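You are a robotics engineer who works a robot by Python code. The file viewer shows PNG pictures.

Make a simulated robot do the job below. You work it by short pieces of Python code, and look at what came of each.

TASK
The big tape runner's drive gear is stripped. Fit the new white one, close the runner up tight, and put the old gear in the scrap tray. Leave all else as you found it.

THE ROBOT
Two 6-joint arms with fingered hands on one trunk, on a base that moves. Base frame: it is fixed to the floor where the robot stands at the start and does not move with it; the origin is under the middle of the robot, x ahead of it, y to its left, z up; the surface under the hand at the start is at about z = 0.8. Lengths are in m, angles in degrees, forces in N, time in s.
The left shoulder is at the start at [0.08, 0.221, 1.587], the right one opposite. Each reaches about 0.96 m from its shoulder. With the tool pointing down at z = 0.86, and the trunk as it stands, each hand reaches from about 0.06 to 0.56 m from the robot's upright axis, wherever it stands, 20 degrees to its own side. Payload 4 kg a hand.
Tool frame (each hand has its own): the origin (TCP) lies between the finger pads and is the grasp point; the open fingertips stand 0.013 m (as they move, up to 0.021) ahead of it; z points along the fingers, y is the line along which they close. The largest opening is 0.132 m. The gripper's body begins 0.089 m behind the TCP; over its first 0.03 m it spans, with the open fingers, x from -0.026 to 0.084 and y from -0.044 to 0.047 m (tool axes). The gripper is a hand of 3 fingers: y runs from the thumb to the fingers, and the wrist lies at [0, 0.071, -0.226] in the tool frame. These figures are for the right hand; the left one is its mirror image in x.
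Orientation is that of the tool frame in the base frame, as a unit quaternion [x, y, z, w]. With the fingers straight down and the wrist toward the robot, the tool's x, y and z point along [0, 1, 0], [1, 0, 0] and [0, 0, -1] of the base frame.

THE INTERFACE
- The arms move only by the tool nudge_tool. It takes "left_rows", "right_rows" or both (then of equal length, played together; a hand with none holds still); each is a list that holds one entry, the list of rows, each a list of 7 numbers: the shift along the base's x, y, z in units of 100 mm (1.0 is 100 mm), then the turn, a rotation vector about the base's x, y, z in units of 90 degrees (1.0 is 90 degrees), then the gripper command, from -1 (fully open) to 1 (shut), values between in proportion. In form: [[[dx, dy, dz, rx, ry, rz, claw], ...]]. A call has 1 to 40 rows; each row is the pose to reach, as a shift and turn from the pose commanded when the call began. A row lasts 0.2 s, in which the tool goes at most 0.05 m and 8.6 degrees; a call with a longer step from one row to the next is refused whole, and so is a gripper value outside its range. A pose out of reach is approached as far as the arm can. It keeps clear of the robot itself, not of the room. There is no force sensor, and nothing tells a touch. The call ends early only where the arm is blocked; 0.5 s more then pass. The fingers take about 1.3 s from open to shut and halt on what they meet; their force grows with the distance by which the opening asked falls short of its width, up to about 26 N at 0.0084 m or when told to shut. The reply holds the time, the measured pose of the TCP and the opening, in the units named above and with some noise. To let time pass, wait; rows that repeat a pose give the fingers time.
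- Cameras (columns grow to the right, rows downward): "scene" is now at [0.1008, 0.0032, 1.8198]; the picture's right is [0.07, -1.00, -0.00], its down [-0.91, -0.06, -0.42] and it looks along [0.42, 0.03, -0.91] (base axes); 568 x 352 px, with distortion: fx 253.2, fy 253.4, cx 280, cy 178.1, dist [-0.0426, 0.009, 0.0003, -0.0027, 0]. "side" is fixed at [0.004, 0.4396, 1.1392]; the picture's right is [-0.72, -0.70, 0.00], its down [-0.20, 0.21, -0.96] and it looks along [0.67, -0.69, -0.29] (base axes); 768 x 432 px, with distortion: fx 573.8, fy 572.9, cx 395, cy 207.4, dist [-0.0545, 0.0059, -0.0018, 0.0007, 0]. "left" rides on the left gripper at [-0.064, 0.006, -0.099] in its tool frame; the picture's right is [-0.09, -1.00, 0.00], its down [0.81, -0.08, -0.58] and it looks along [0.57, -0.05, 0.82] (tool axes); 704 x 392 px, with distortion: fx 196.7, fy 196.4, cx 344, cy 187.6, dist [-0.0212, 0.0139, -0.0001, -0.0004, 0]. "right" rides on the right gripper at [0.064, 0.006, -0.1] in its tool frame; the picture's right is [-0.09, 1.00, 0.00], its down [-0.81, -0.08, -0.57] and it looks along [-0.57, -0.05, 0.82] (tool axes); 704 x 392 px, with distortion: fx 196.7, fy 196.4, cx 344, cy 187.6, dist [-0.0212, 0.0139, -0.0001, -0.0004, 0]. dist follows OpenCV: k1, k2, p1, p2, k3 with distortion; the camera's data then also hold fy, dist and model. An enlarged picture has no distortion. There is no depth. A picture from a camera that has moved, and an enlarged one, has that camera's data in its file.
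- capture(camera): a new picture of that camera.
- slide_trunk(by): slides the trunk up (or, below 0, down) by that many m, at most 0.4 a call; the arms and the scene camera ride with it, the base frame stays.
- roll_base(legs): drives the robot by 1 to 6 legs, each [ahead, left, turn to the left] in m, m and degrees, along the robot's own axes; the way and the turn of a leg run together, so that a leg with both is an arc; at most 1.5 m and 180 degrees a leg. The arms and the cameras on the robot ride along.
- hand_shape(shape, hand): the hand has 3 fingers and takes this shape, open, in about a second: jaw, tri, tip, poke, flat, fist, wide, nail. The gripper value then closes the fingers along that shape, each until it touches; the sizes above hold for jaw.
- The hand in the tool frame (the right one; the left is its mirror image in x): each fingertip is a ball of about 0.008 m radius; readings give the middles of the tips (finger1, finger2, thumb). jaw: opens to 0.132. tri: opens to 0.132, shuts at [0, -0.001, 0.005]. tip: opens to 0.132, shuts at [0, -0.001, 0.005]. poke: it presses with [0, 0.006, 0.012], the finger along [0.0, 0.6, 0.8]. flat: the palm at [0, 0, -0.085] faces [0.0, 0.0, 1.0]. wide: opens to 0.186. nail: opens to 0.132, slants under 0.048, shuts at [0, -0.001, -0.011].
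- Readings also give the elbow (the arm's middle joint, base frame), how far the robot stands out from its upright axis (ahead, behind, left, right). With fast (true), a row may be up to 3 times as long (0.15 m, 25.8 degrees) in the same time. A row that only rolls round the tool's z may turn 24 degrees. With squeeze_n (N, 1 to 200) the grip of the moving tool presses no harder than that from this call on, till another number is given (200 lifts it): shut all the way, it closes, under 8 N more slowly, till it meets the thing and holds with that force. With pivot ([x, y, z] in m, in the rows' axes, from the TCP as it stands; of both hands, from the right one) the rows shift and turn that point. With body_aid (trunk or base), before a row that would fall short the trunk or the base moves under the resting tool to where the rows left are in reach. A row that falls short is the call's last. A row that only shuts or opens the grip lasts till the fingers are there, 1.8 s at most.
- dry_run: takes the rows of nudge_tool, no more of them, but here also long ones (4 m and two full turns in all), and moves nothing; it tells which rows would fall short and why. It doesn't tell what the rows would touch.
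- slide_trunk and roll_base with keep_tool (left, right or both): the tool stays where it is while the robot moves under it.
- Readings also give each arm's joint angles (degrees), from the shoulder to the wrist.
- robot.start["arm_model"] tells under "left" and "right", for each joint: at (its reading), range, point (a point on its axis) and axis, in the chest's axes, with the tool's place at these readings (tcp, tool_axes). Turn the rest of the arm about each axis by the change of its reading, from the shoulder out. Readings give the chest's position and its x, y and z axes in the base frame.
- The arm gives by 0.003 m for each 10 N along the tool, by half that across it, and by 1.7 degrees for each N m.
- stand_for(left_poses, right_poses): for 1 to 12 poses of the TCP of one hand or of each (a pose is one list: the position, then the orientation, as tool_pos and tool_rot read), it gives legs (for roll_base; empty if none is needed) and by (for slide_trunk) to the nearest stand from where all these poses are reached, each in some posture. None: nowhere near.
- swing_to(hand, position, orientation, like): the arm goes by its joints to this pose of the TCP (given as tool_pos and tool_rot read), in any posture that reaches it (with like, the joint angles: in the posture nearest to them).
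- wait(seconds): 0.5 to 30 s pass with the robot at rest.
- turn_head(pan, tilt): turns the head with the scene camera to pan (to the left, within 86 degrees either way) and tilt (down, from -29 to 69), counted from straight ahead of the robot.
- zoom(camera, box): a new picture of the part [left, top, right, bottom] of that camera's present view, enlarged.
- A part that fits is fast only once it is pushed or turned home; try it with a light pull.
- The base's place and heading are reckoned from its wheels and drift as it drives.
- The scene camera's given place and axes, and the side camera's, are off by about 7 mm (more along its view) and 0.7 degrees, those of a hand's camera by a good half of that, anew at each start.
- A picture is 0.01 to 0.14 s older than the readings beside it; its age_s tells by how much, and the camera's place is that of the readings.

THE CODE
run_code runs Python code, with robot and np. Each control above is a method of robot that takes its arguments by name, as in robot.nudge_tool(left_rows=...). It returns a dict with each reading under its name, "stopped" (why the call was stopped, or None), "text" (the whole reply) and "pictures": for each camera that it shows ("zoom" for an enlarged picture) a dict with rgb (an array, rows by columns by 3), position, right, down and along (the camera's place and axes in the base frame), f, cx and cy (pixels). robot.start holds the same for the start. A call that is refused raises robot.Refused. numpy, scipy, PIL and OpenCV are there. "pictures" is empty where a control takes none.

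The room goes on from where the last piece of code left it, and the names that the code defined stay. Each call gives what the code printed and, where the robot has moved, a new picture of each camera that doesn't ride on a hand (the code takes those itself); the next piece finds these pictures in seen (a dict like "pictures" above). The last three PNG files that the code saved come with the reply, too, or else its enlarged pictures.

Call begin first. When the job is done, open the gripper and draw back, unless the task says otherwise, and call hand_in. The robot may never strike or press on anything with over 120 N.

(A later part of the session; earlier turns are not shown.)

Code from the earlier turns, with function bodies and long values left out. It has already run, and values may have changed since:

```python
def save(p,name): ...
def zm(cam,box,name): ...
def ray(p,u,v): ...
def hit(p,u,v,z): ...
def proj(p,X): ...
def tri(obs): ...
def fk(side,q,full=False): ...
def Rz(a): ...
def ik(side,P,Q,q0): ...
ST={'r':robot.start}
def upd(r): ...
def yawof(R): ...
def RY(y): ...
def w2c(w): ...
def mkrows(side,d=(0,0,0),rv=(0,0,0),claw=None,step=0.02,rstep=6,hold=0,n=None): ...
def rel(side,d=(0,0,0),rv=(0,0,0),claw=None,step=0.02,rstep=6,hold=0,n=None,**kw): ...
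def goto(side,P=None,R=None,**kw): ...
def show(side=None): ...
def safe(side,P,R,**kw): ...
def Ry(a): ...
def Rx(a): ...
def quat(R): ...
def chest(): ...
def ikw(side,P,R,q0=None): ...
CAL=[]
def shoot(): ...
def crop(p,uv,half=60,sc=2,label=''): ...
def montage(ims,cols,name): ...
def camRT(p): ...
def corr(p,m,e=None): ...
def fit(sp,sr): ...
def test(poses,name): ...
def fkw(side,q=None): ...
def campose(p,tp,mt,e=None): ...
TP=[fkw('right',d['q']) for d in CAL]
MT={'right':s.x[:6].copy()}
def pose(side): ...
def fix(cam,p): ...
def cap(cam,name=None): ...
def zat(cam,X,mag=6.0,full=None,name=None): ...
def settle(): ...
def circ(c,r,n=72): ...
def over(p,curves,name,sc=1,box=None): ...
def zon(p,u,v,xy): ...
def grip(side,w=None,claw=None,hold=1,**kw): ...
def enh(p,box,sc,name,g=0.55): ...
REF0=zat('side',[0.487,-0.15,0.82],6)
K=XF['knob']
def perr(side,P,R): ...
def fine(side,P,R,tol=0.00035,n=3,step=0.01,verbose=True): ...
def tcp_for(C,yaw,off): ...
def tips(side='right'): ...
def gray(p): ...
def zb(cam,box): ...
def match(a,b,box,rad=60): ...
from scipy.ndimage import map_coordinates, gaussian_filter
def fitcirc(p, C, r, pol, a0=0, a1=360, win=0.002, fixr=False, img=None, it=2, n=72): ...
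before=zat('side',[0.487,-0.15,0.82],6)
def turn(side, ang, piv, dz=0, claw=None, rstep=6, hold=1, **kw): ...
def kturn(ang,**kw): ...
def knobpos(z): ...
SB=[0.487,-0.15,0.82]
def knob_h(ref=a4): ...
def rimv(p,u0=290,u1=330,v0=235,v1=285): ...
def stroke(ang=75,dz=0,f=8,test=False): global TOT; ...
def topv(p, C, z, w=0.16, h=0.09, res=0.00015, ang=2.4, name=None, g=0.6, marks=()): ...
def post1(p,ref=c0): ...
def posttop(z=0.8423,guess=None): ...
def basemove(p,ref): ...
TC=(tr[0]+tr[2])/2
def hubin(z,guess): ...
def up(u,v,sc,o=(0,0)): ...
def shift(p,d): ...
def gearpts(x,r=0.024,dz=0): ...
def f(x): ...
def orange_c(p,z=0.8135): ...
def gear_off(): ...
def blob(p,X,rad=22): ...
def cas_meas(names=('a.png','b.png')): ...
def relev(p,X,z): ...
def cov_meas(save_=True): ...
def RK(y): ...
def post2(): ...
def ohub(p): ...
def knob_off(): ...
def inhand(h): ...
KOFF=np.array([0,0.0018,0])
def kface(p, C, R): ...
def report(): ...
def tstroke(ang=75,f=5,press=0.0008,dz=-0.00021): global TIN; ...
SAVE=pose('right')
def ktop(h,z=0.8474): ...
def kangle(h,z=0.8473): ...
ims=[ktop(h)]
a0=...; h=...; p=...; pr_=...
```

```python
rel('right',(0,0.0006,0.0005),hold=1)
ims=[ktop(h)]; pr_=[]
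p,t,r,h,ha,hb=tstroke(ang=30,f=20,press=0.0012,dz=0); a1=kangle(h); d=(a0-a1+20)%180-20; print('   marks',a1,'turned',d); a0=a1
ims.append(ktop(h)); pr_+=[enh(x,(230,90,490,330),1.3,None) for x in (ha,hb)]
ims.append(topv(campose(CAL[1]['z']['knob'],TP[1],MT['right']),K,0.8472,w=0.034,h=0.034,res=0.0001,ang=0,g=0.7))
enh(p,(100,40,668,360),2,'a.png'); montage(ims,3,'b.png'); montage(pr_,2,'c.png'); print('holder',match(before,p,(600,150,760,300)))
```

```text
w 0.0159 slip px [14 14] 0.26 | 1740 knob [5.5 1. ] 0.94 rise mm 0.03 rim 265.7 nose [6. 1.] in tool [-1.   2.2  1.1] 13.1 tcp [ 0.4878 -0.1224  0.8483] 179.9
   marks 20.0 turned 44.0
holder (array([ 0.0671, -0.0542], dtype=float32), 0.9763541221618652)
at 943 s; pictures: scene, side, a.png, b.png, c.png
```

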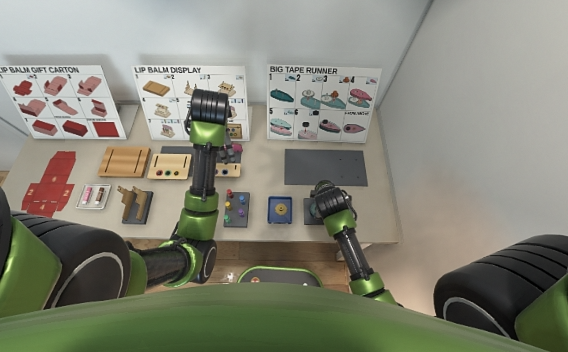

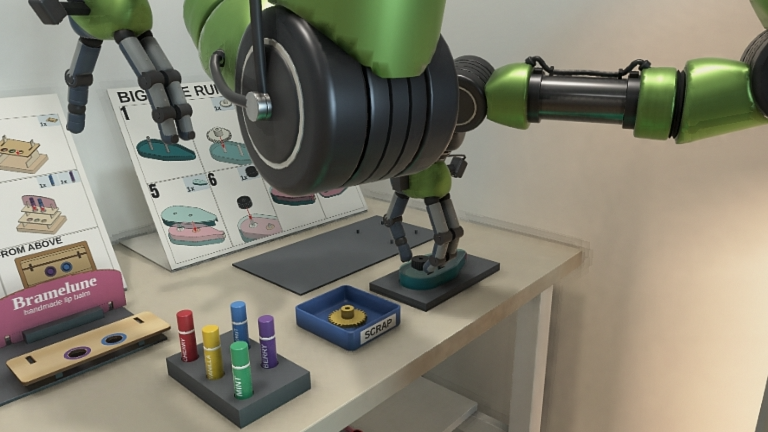

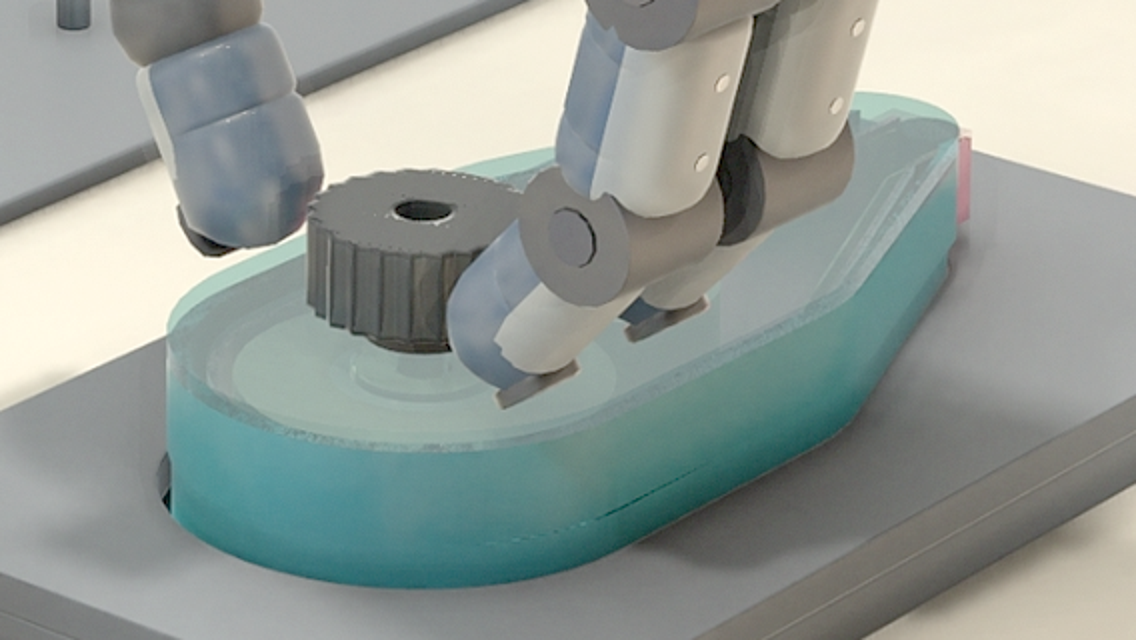

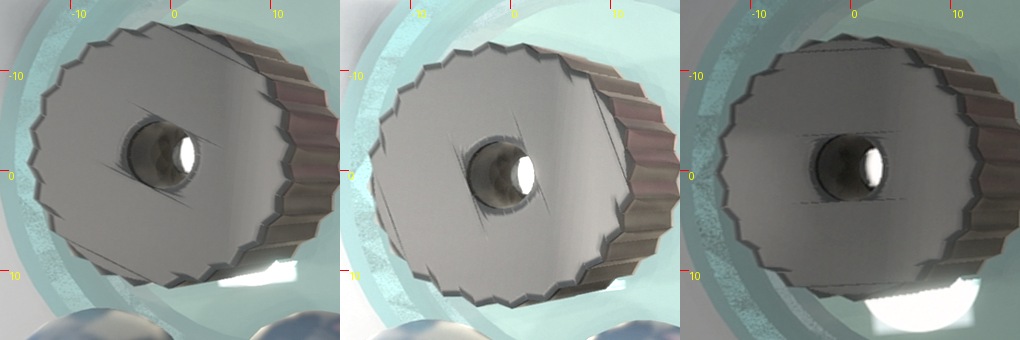

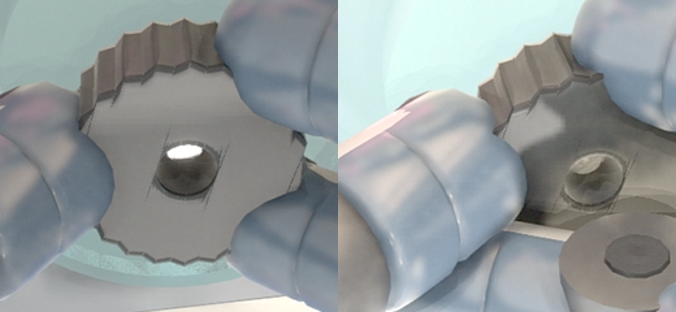

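```python
SAVE=pose('right'); print(ST['r']['right_fingertips'])
rel('right',(0,0,0.04),step=0.008); settle()
s=zat('side',SB,6); h_=zat('right',[0.486,-0.15,0.83],2.2)
montage([enh(REF0,(150,60,630,340),2.4,None,0.7),enh(s,(150,60,630,340),2.4,None,0.7)],1,'a.png'); enh(h_,(150,0,560,390),2.4,'b.png',0.7)
print('post2',match(REF0,s,(385,138,420,165),15),'text',match(REF0,s,(420,100,520,155),15),'nose',match(REF0,s,(520,75,600,150),15),'knob',match(REF0,s,(245,118,370,165),15),'hole',match(REF0,s,(288,132,328,156),15),'round',match(REF0,s,(175,185,240,262),15))
```

```text
[[0.012, 0.025, 0.0044], [-0.0118, 0.0253, 0.0056], [0.0001, -0.0257, 0.0042]]
post2 (array([3.2292, 0.1472], dtype=float32), 0.9496292471885681) text (array([4.5628, 1.3517], dtype=float32), 0.7935698628425598) nose (array([4.9027, 1.3427], dtype=float32), 0.9742347598075867) knob (array([3.8919, 0.5545], dtype=float32), 0.8856843113899231) hole (array([3.791 , 0.8577], dtype=float32), 0.910296618938446) round (array([8.0777, 2.9556], dtype=float32), 0.8286005258560181)
at 945 s; pictures: scene, side, a.png, b.png
```

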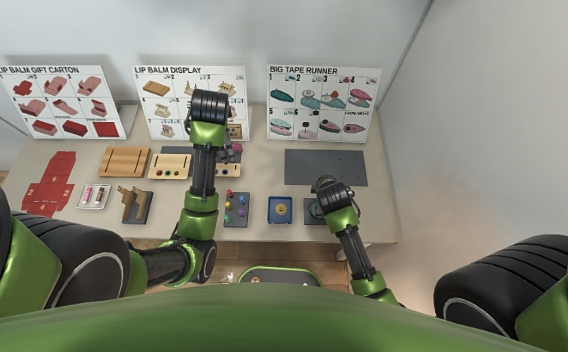

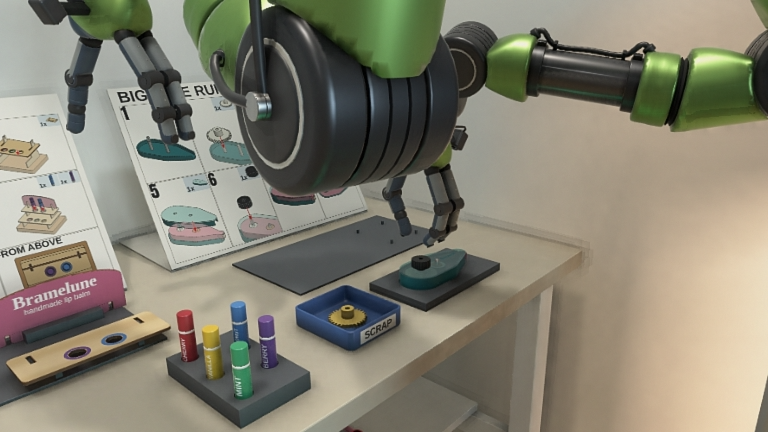

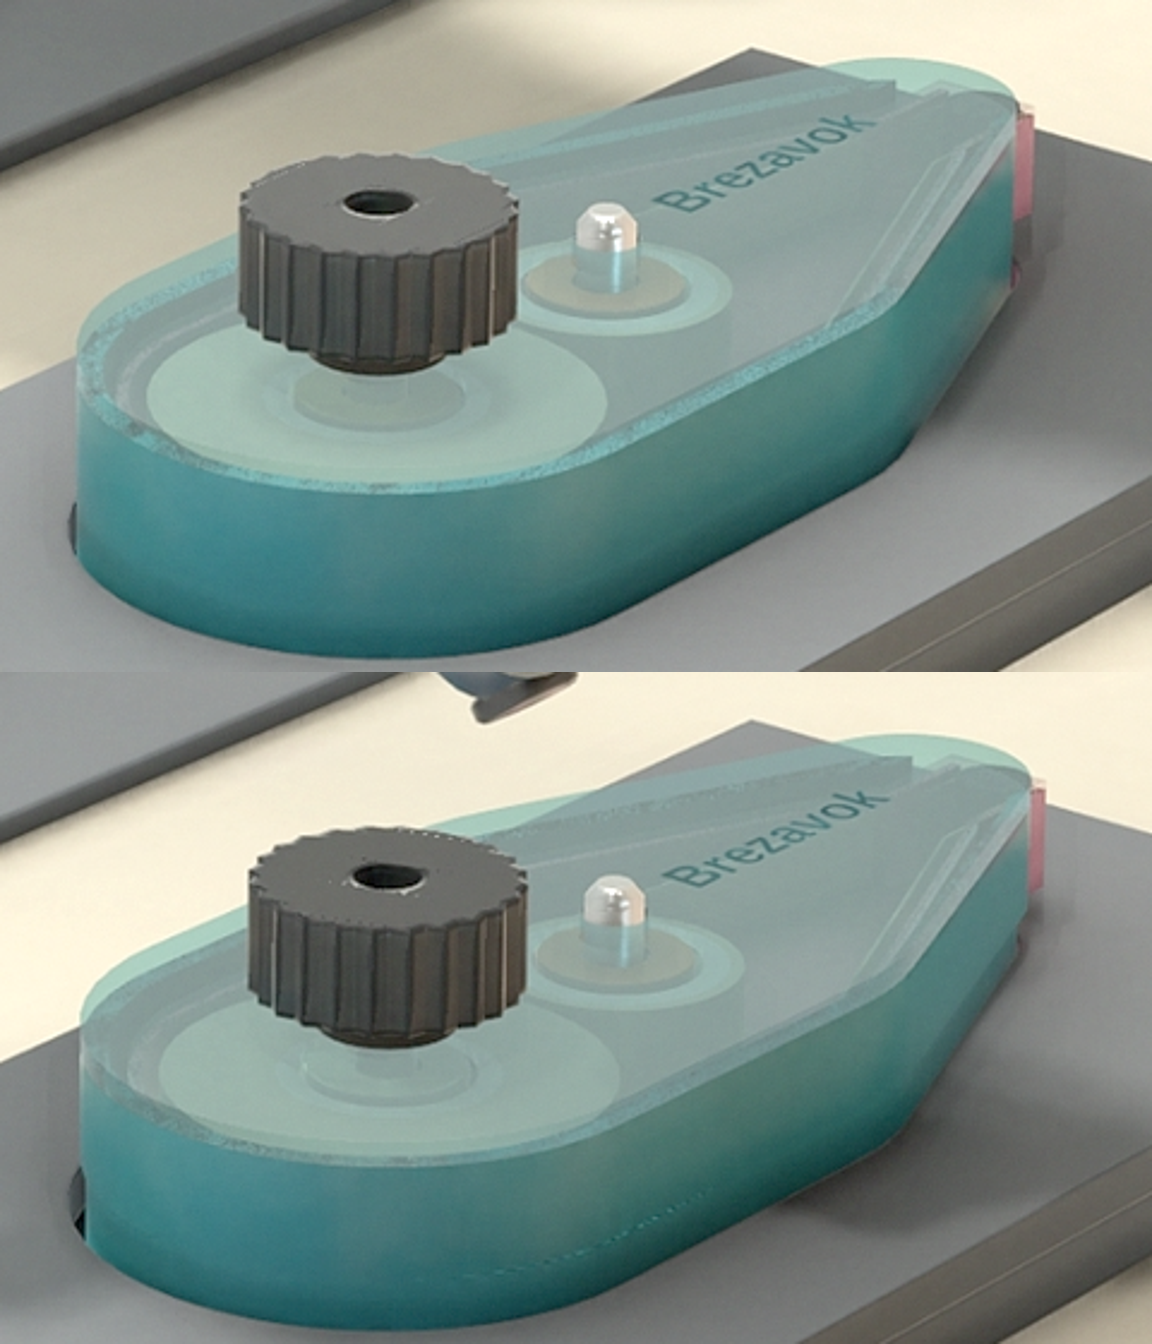

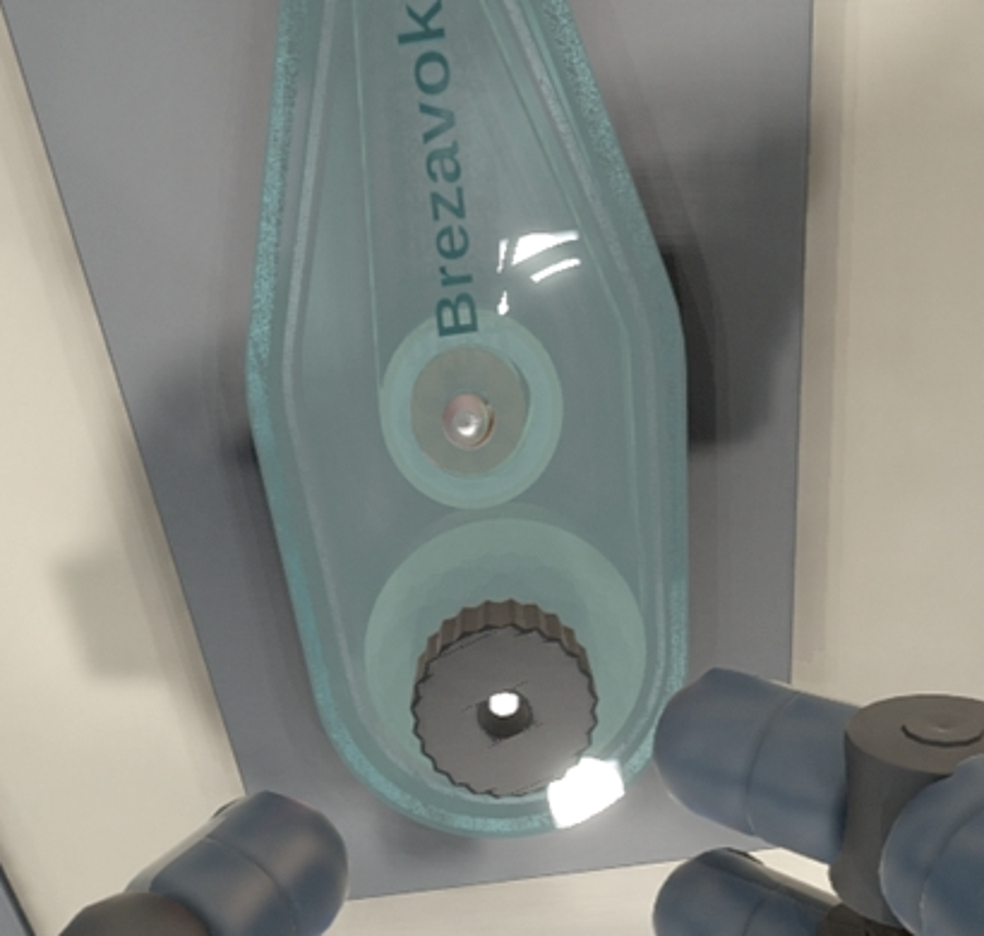

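```python
fine('right',SAVE[0]+[-0.0005,0.0009,-0.0003],SAVE[1],n=1,step=0.005)
p,t,r,h=report(); a0=kangle(h); print(a0); ims=[ktop(h)]; pr_=[]
p,t,r,h,ha,hb=tstroke(ang=25,f=12,press=0.001,dz=0); a1=kangle(h); d=(a0-a1+20)%180-20; print('   marks',a1,'turned',d); a0=a1
ims.append(ktop(h)); pr_+=[enh(x,(230,90,490,330),1.3,None) for x in (ha,hb)]
montage(ims,2,'b.png'); montage(pr_,2,'c.png')
```

```text
fine [0.03 0.1  0.92 0.09] [-0.55 -0.35 -0.1   0.1 ]
1740 knob [4.5 1.1] 0.91 rise mm 0.01 rim 265.8 nose [6.1 1.1] in tool [-0.4  2.4  0.9] 13.1 tcp [ 0.4878 -0.1211  0.8481] 179.8
20.0
w 0.0183 slip px [-10.7  14. ] 0.46 | 1765 knob [1.9 0.2] 0.93 rise mm 0.23 rim 265.2 nose [6.7 2. ] in tool [-1.2  1.8  0.7] 13.1 tcp [ 0.4881 -0.1211  0.8481] -179.8
   marks 19.0 turned 1.0
at 956 s; pictures: scene, side, b.png, c.png
```

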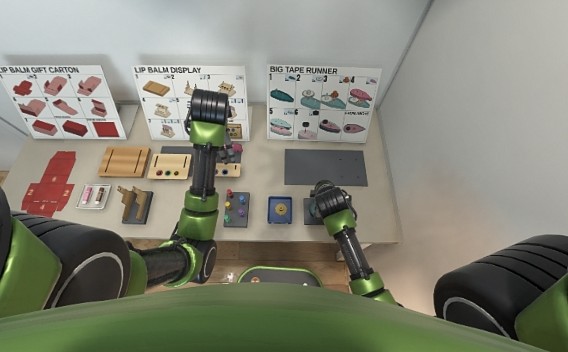

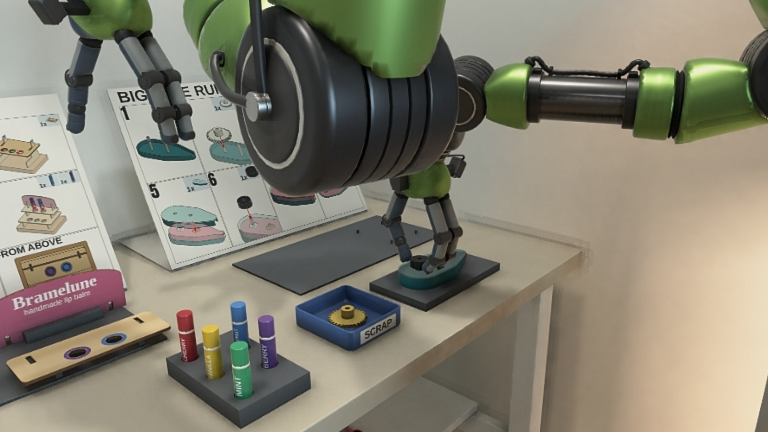

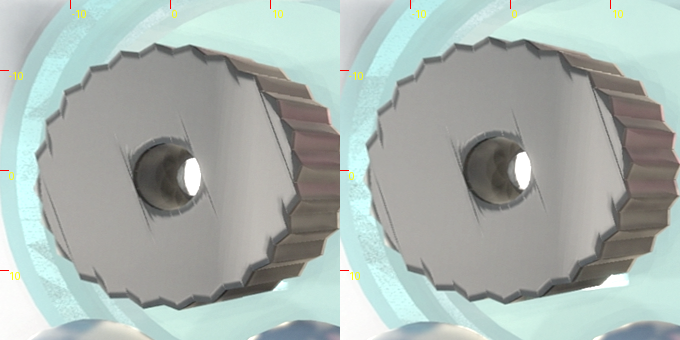

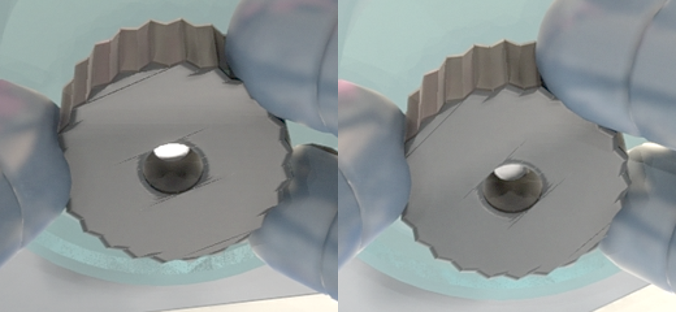

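```python
rel('right',(-0.0003,0.0008,0),hold=1)
ims=[ktop(h)]; pr_=[]
p,t,r,h,ha,hb=tstroke(ang=18,f=18,press=0.0008,dz=0); a1=kangle(h); d=(a0-a1+20)%180-20; print('   marks',a1,'turned',d); a0=a1
ims.append(ktop(h)); pr_+=[enh(x,(230,90,490,330),1.3,None) for x in (ha,hb)]
montage(ims,2,'b.png'); montage(pr_,2,'c.png'); enh(p,(100,40,668,360),2,'a.png');
```

```text
w 0.0202 slip px [-2.2 11.8] 0.76 | 1783 knob [-1.2  0.9] 0.93 rise mm 0.06 rim 265.7 nose [6.4 1.9] in tool [-0.1  2.2  1.5] 13.1 tcp [ 0.4883 -0.1205  0.8487] 179.9
   marks 18.0 turned 1.0
at 963 s; pictures: scene, side, b.png, c.png, a.png
```

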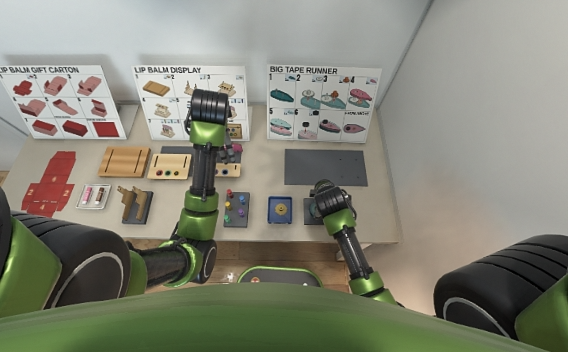

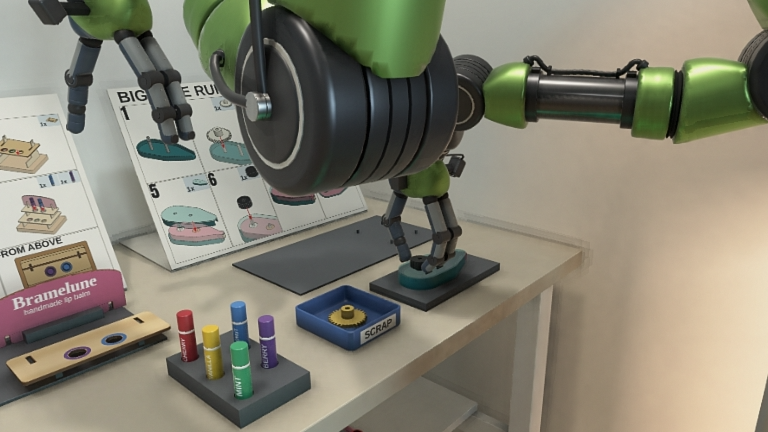

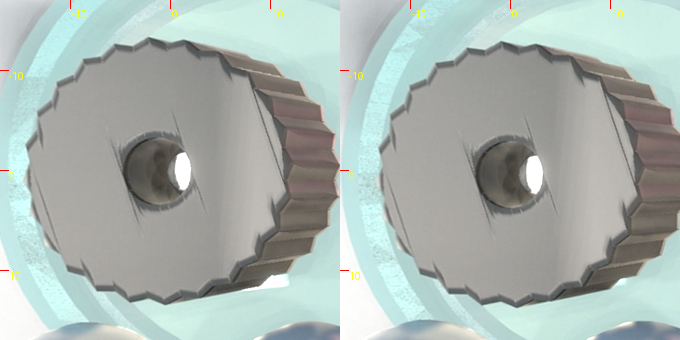

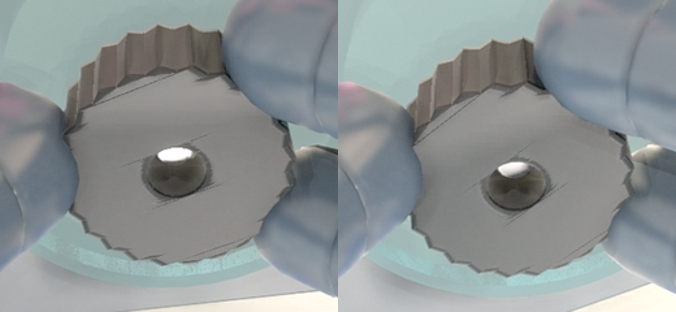

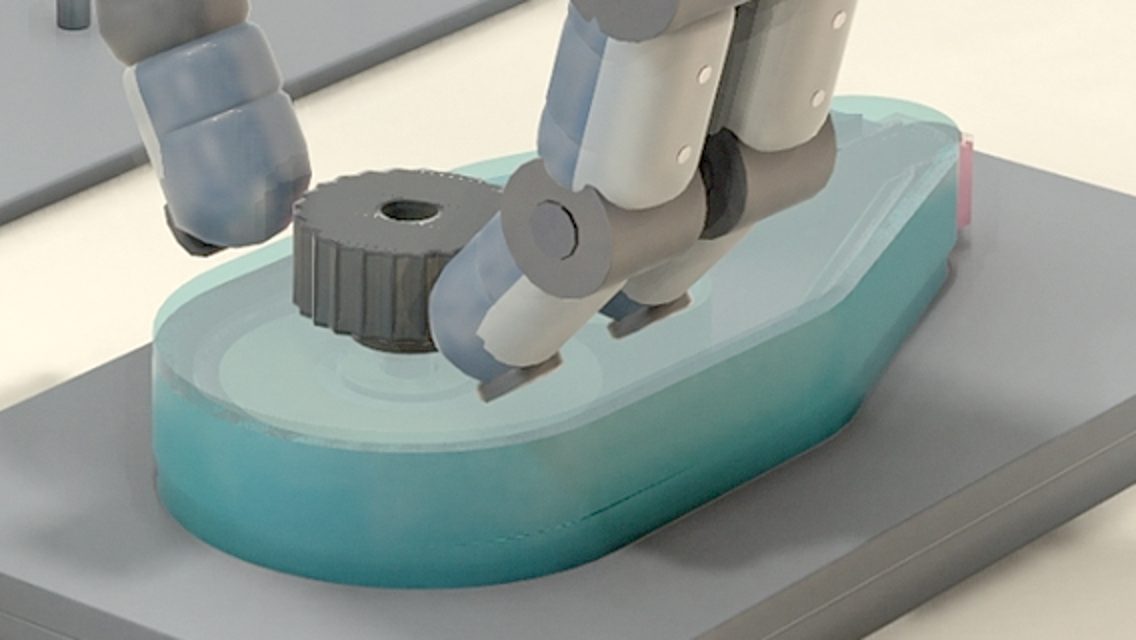

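```python
r=rel('right',(0,0,0.05),step=0.008)
show(r) if r is not None else None
r=rel('right',(0,0,0.04),step=0.02)
grip('right',claw=-1)
r=robot.wait(seconds=0.5)
print(r['text'][:1500])
```

```text
Traceback (most recent call last):
  File "code100", line 2, in <module>
    show(r) if r is not None else None
    ~~~~^^^
  File "code7", line 32, in show
    p,R=pose(s); print(s,p,'yaw %.1f'%yawof(R),'z',R[:,2],'w',r[s+'_grip_width'],'q',r[s+'_joint angles'])
        ~~~~^^^
  File "code20", line 2, in pose
    def pose(side): return fkw(side)
                           ~~~^^^^^^
  File "code19", line 3, in fkw
    q=ST['r'][side+'_joint angles'] if q is None else q
              ~~~~^~~~~~~~~~~~~~~~
TypeError: unsupported operand type(s) for +: 'dict' and 'str'
at 965 s; pictures: scene, side
```

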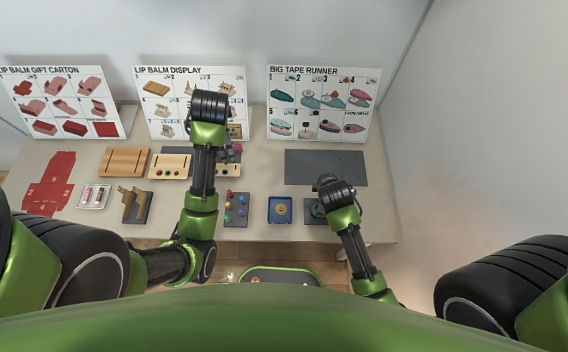

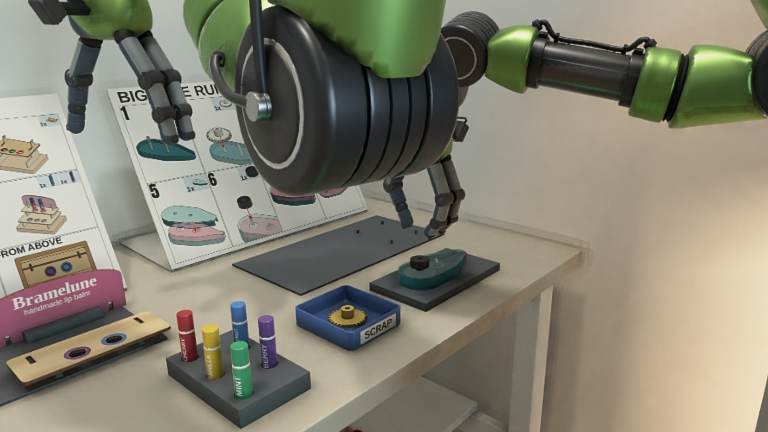

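```python
rel('right',(0,0,0.05),step=0.02)
grip('right',claw=-1)
print(pose('right'))
safe('right',[0.45,-0.22,1.03],RY(160))
r=robot.wait(seconds=1.0)
print(r['text'][:1500])
zat('side',SB,6,name='a.png')
zat('side',TC,6,name='b.png')
zat('scene',SB,5,name='c.png')
```

```text
(array([ 0.4861, -0.1232,  0.9485]), array([[-0.0017, -0.9998, -0.0201],
       [-1.    ,  0.0017, -0.0002],
       [ 0.0003,  0.0201, -0.9998]]))
clock: 970.1
left_tool_pos: [0.6202, 0.2014, 1.0525]
left_tool_rot: [0.82, -0.573, 0.0, -0.001]
left_grip_width: 0.1319
left_shape: jaw
left_fingertips: [[-0.0123, 0.0738, 0.0052], [0.0117, 0.0742, 0.0057], [0.0002, -0.0751, 0.0039]]
left_joint angles: [-6.7, 5.8, 0.0, 120.6, -16.9, -89.5, -158.7]
left_elbow: [0.254, 0.2085, 1.1067]
right_tool_pos: [0.4547, -0.2165, 1.0279]
right_tool_rot: [-0.574, 0.819, 0.003, 0.0]
right_grip_width: 0.1319
right_shape: jaw
right_fingertips: [[0.0115, 0.0743, 0.0053], [-0.0126, 0.0739, 0.0045], [0.0002, -0.0752, 0.0035]]
right_joint angles: [-7.3, -22.3, 0.0, 142.7, -17.0, -84.1, -156.5]
right_elbow: [0.0773, -0.2342, 1.1133]
trunk travel left (down, up): [-0.729, 0.111]
robot x, y, heading: [0.0999, 0.0028, 0.1]
stands out: [0.604, 0.29, 0.3, 0.303]
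chest position: [0.1029, 0.0002, 1.4745]
chest axes: [[1.0, 0.0009, -0.0014], [-0.0009, 1.0, 0.0001], [0.0014, -0.0001, 1.0]]
head pan, tilt: [3.8, 65.0]
at 970 s; pictures: scene, side, a.png, b.png, c.png
```

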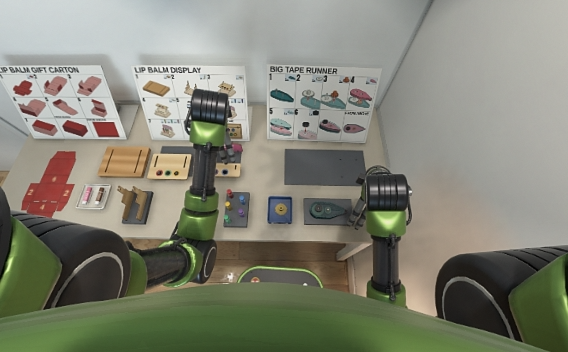

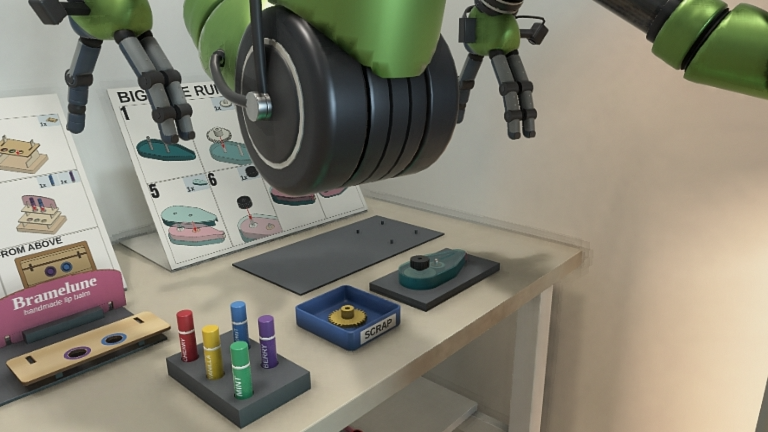

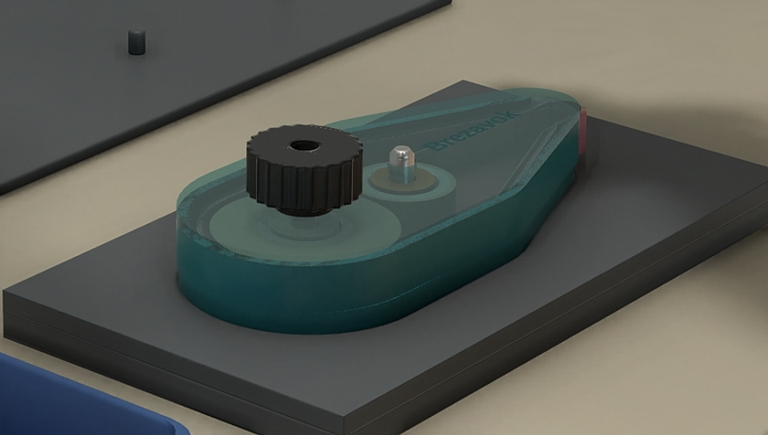

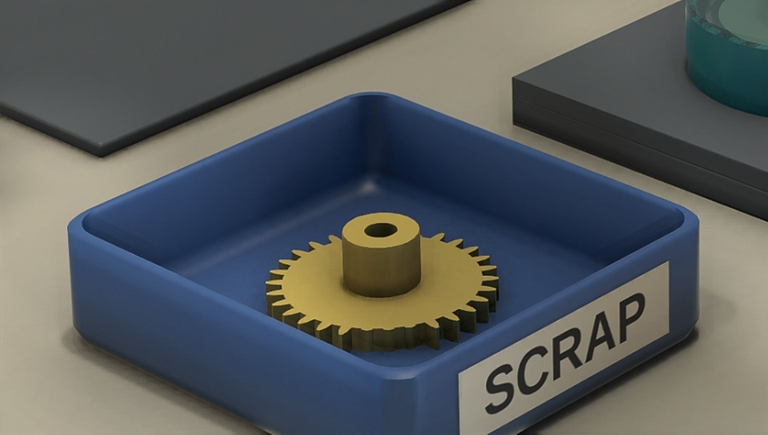

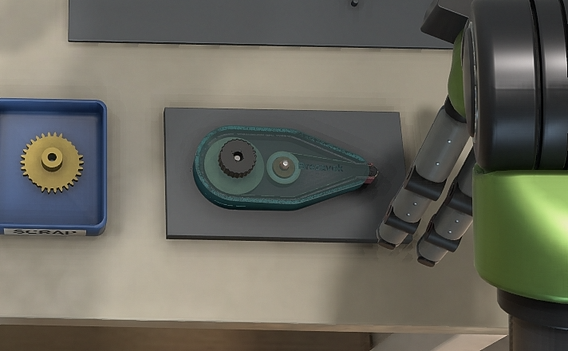

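```python
from PIL import Image
a=np.array(Image.open('a.png').convert('RGB'))
ref=REF0['rgb'] if isinstance(REF0,dict) else np.array(REF0)
print(a.shape, ref.shape)
if a.shape==ref.shape:
    Image.fromarray(np.vstack([ref,a]).astype(np.uint8)).save('cmp.png')
s0=robot.start['pictures']['side']['rgb']; s1=seen['side']['rgb']
Image.fromarray(np.vstack([s0,s1]).astype(np.uint8)).save('cmp2.png')
```

```text
(435, 768, 3) (435, 768, 3)
at 970 s; pictures: cmp.png, cmp2.png
```

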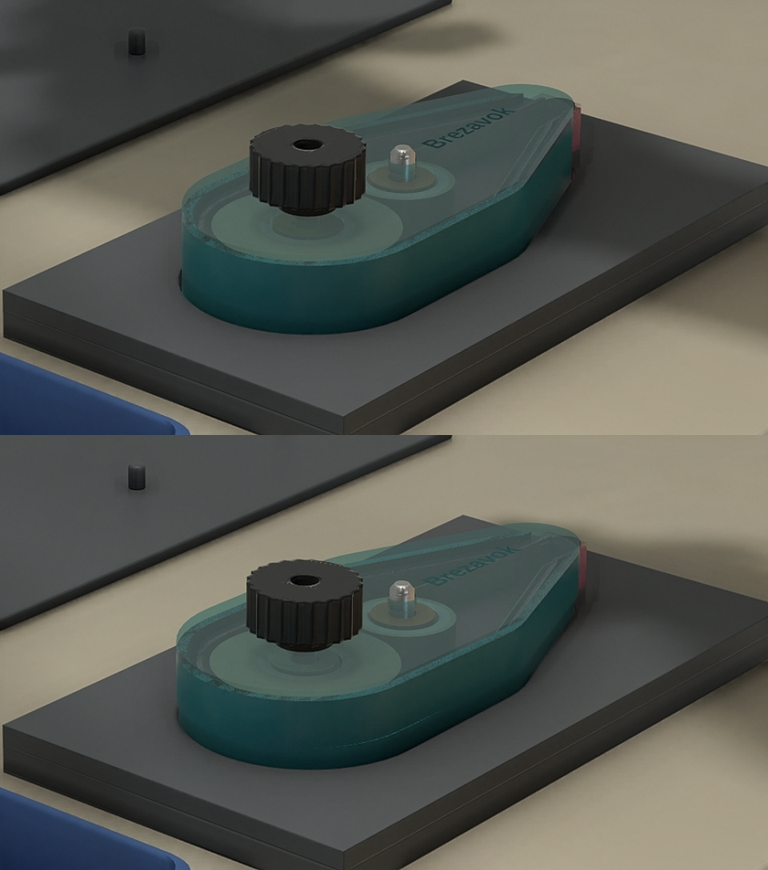

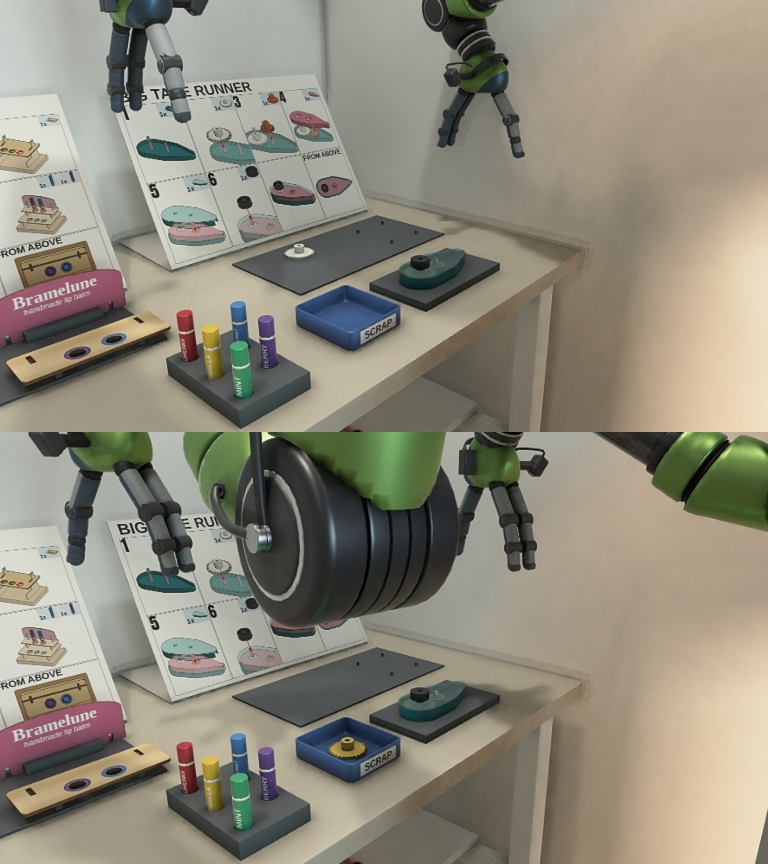

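Request:
hand_in()

```text
Handed in.
```

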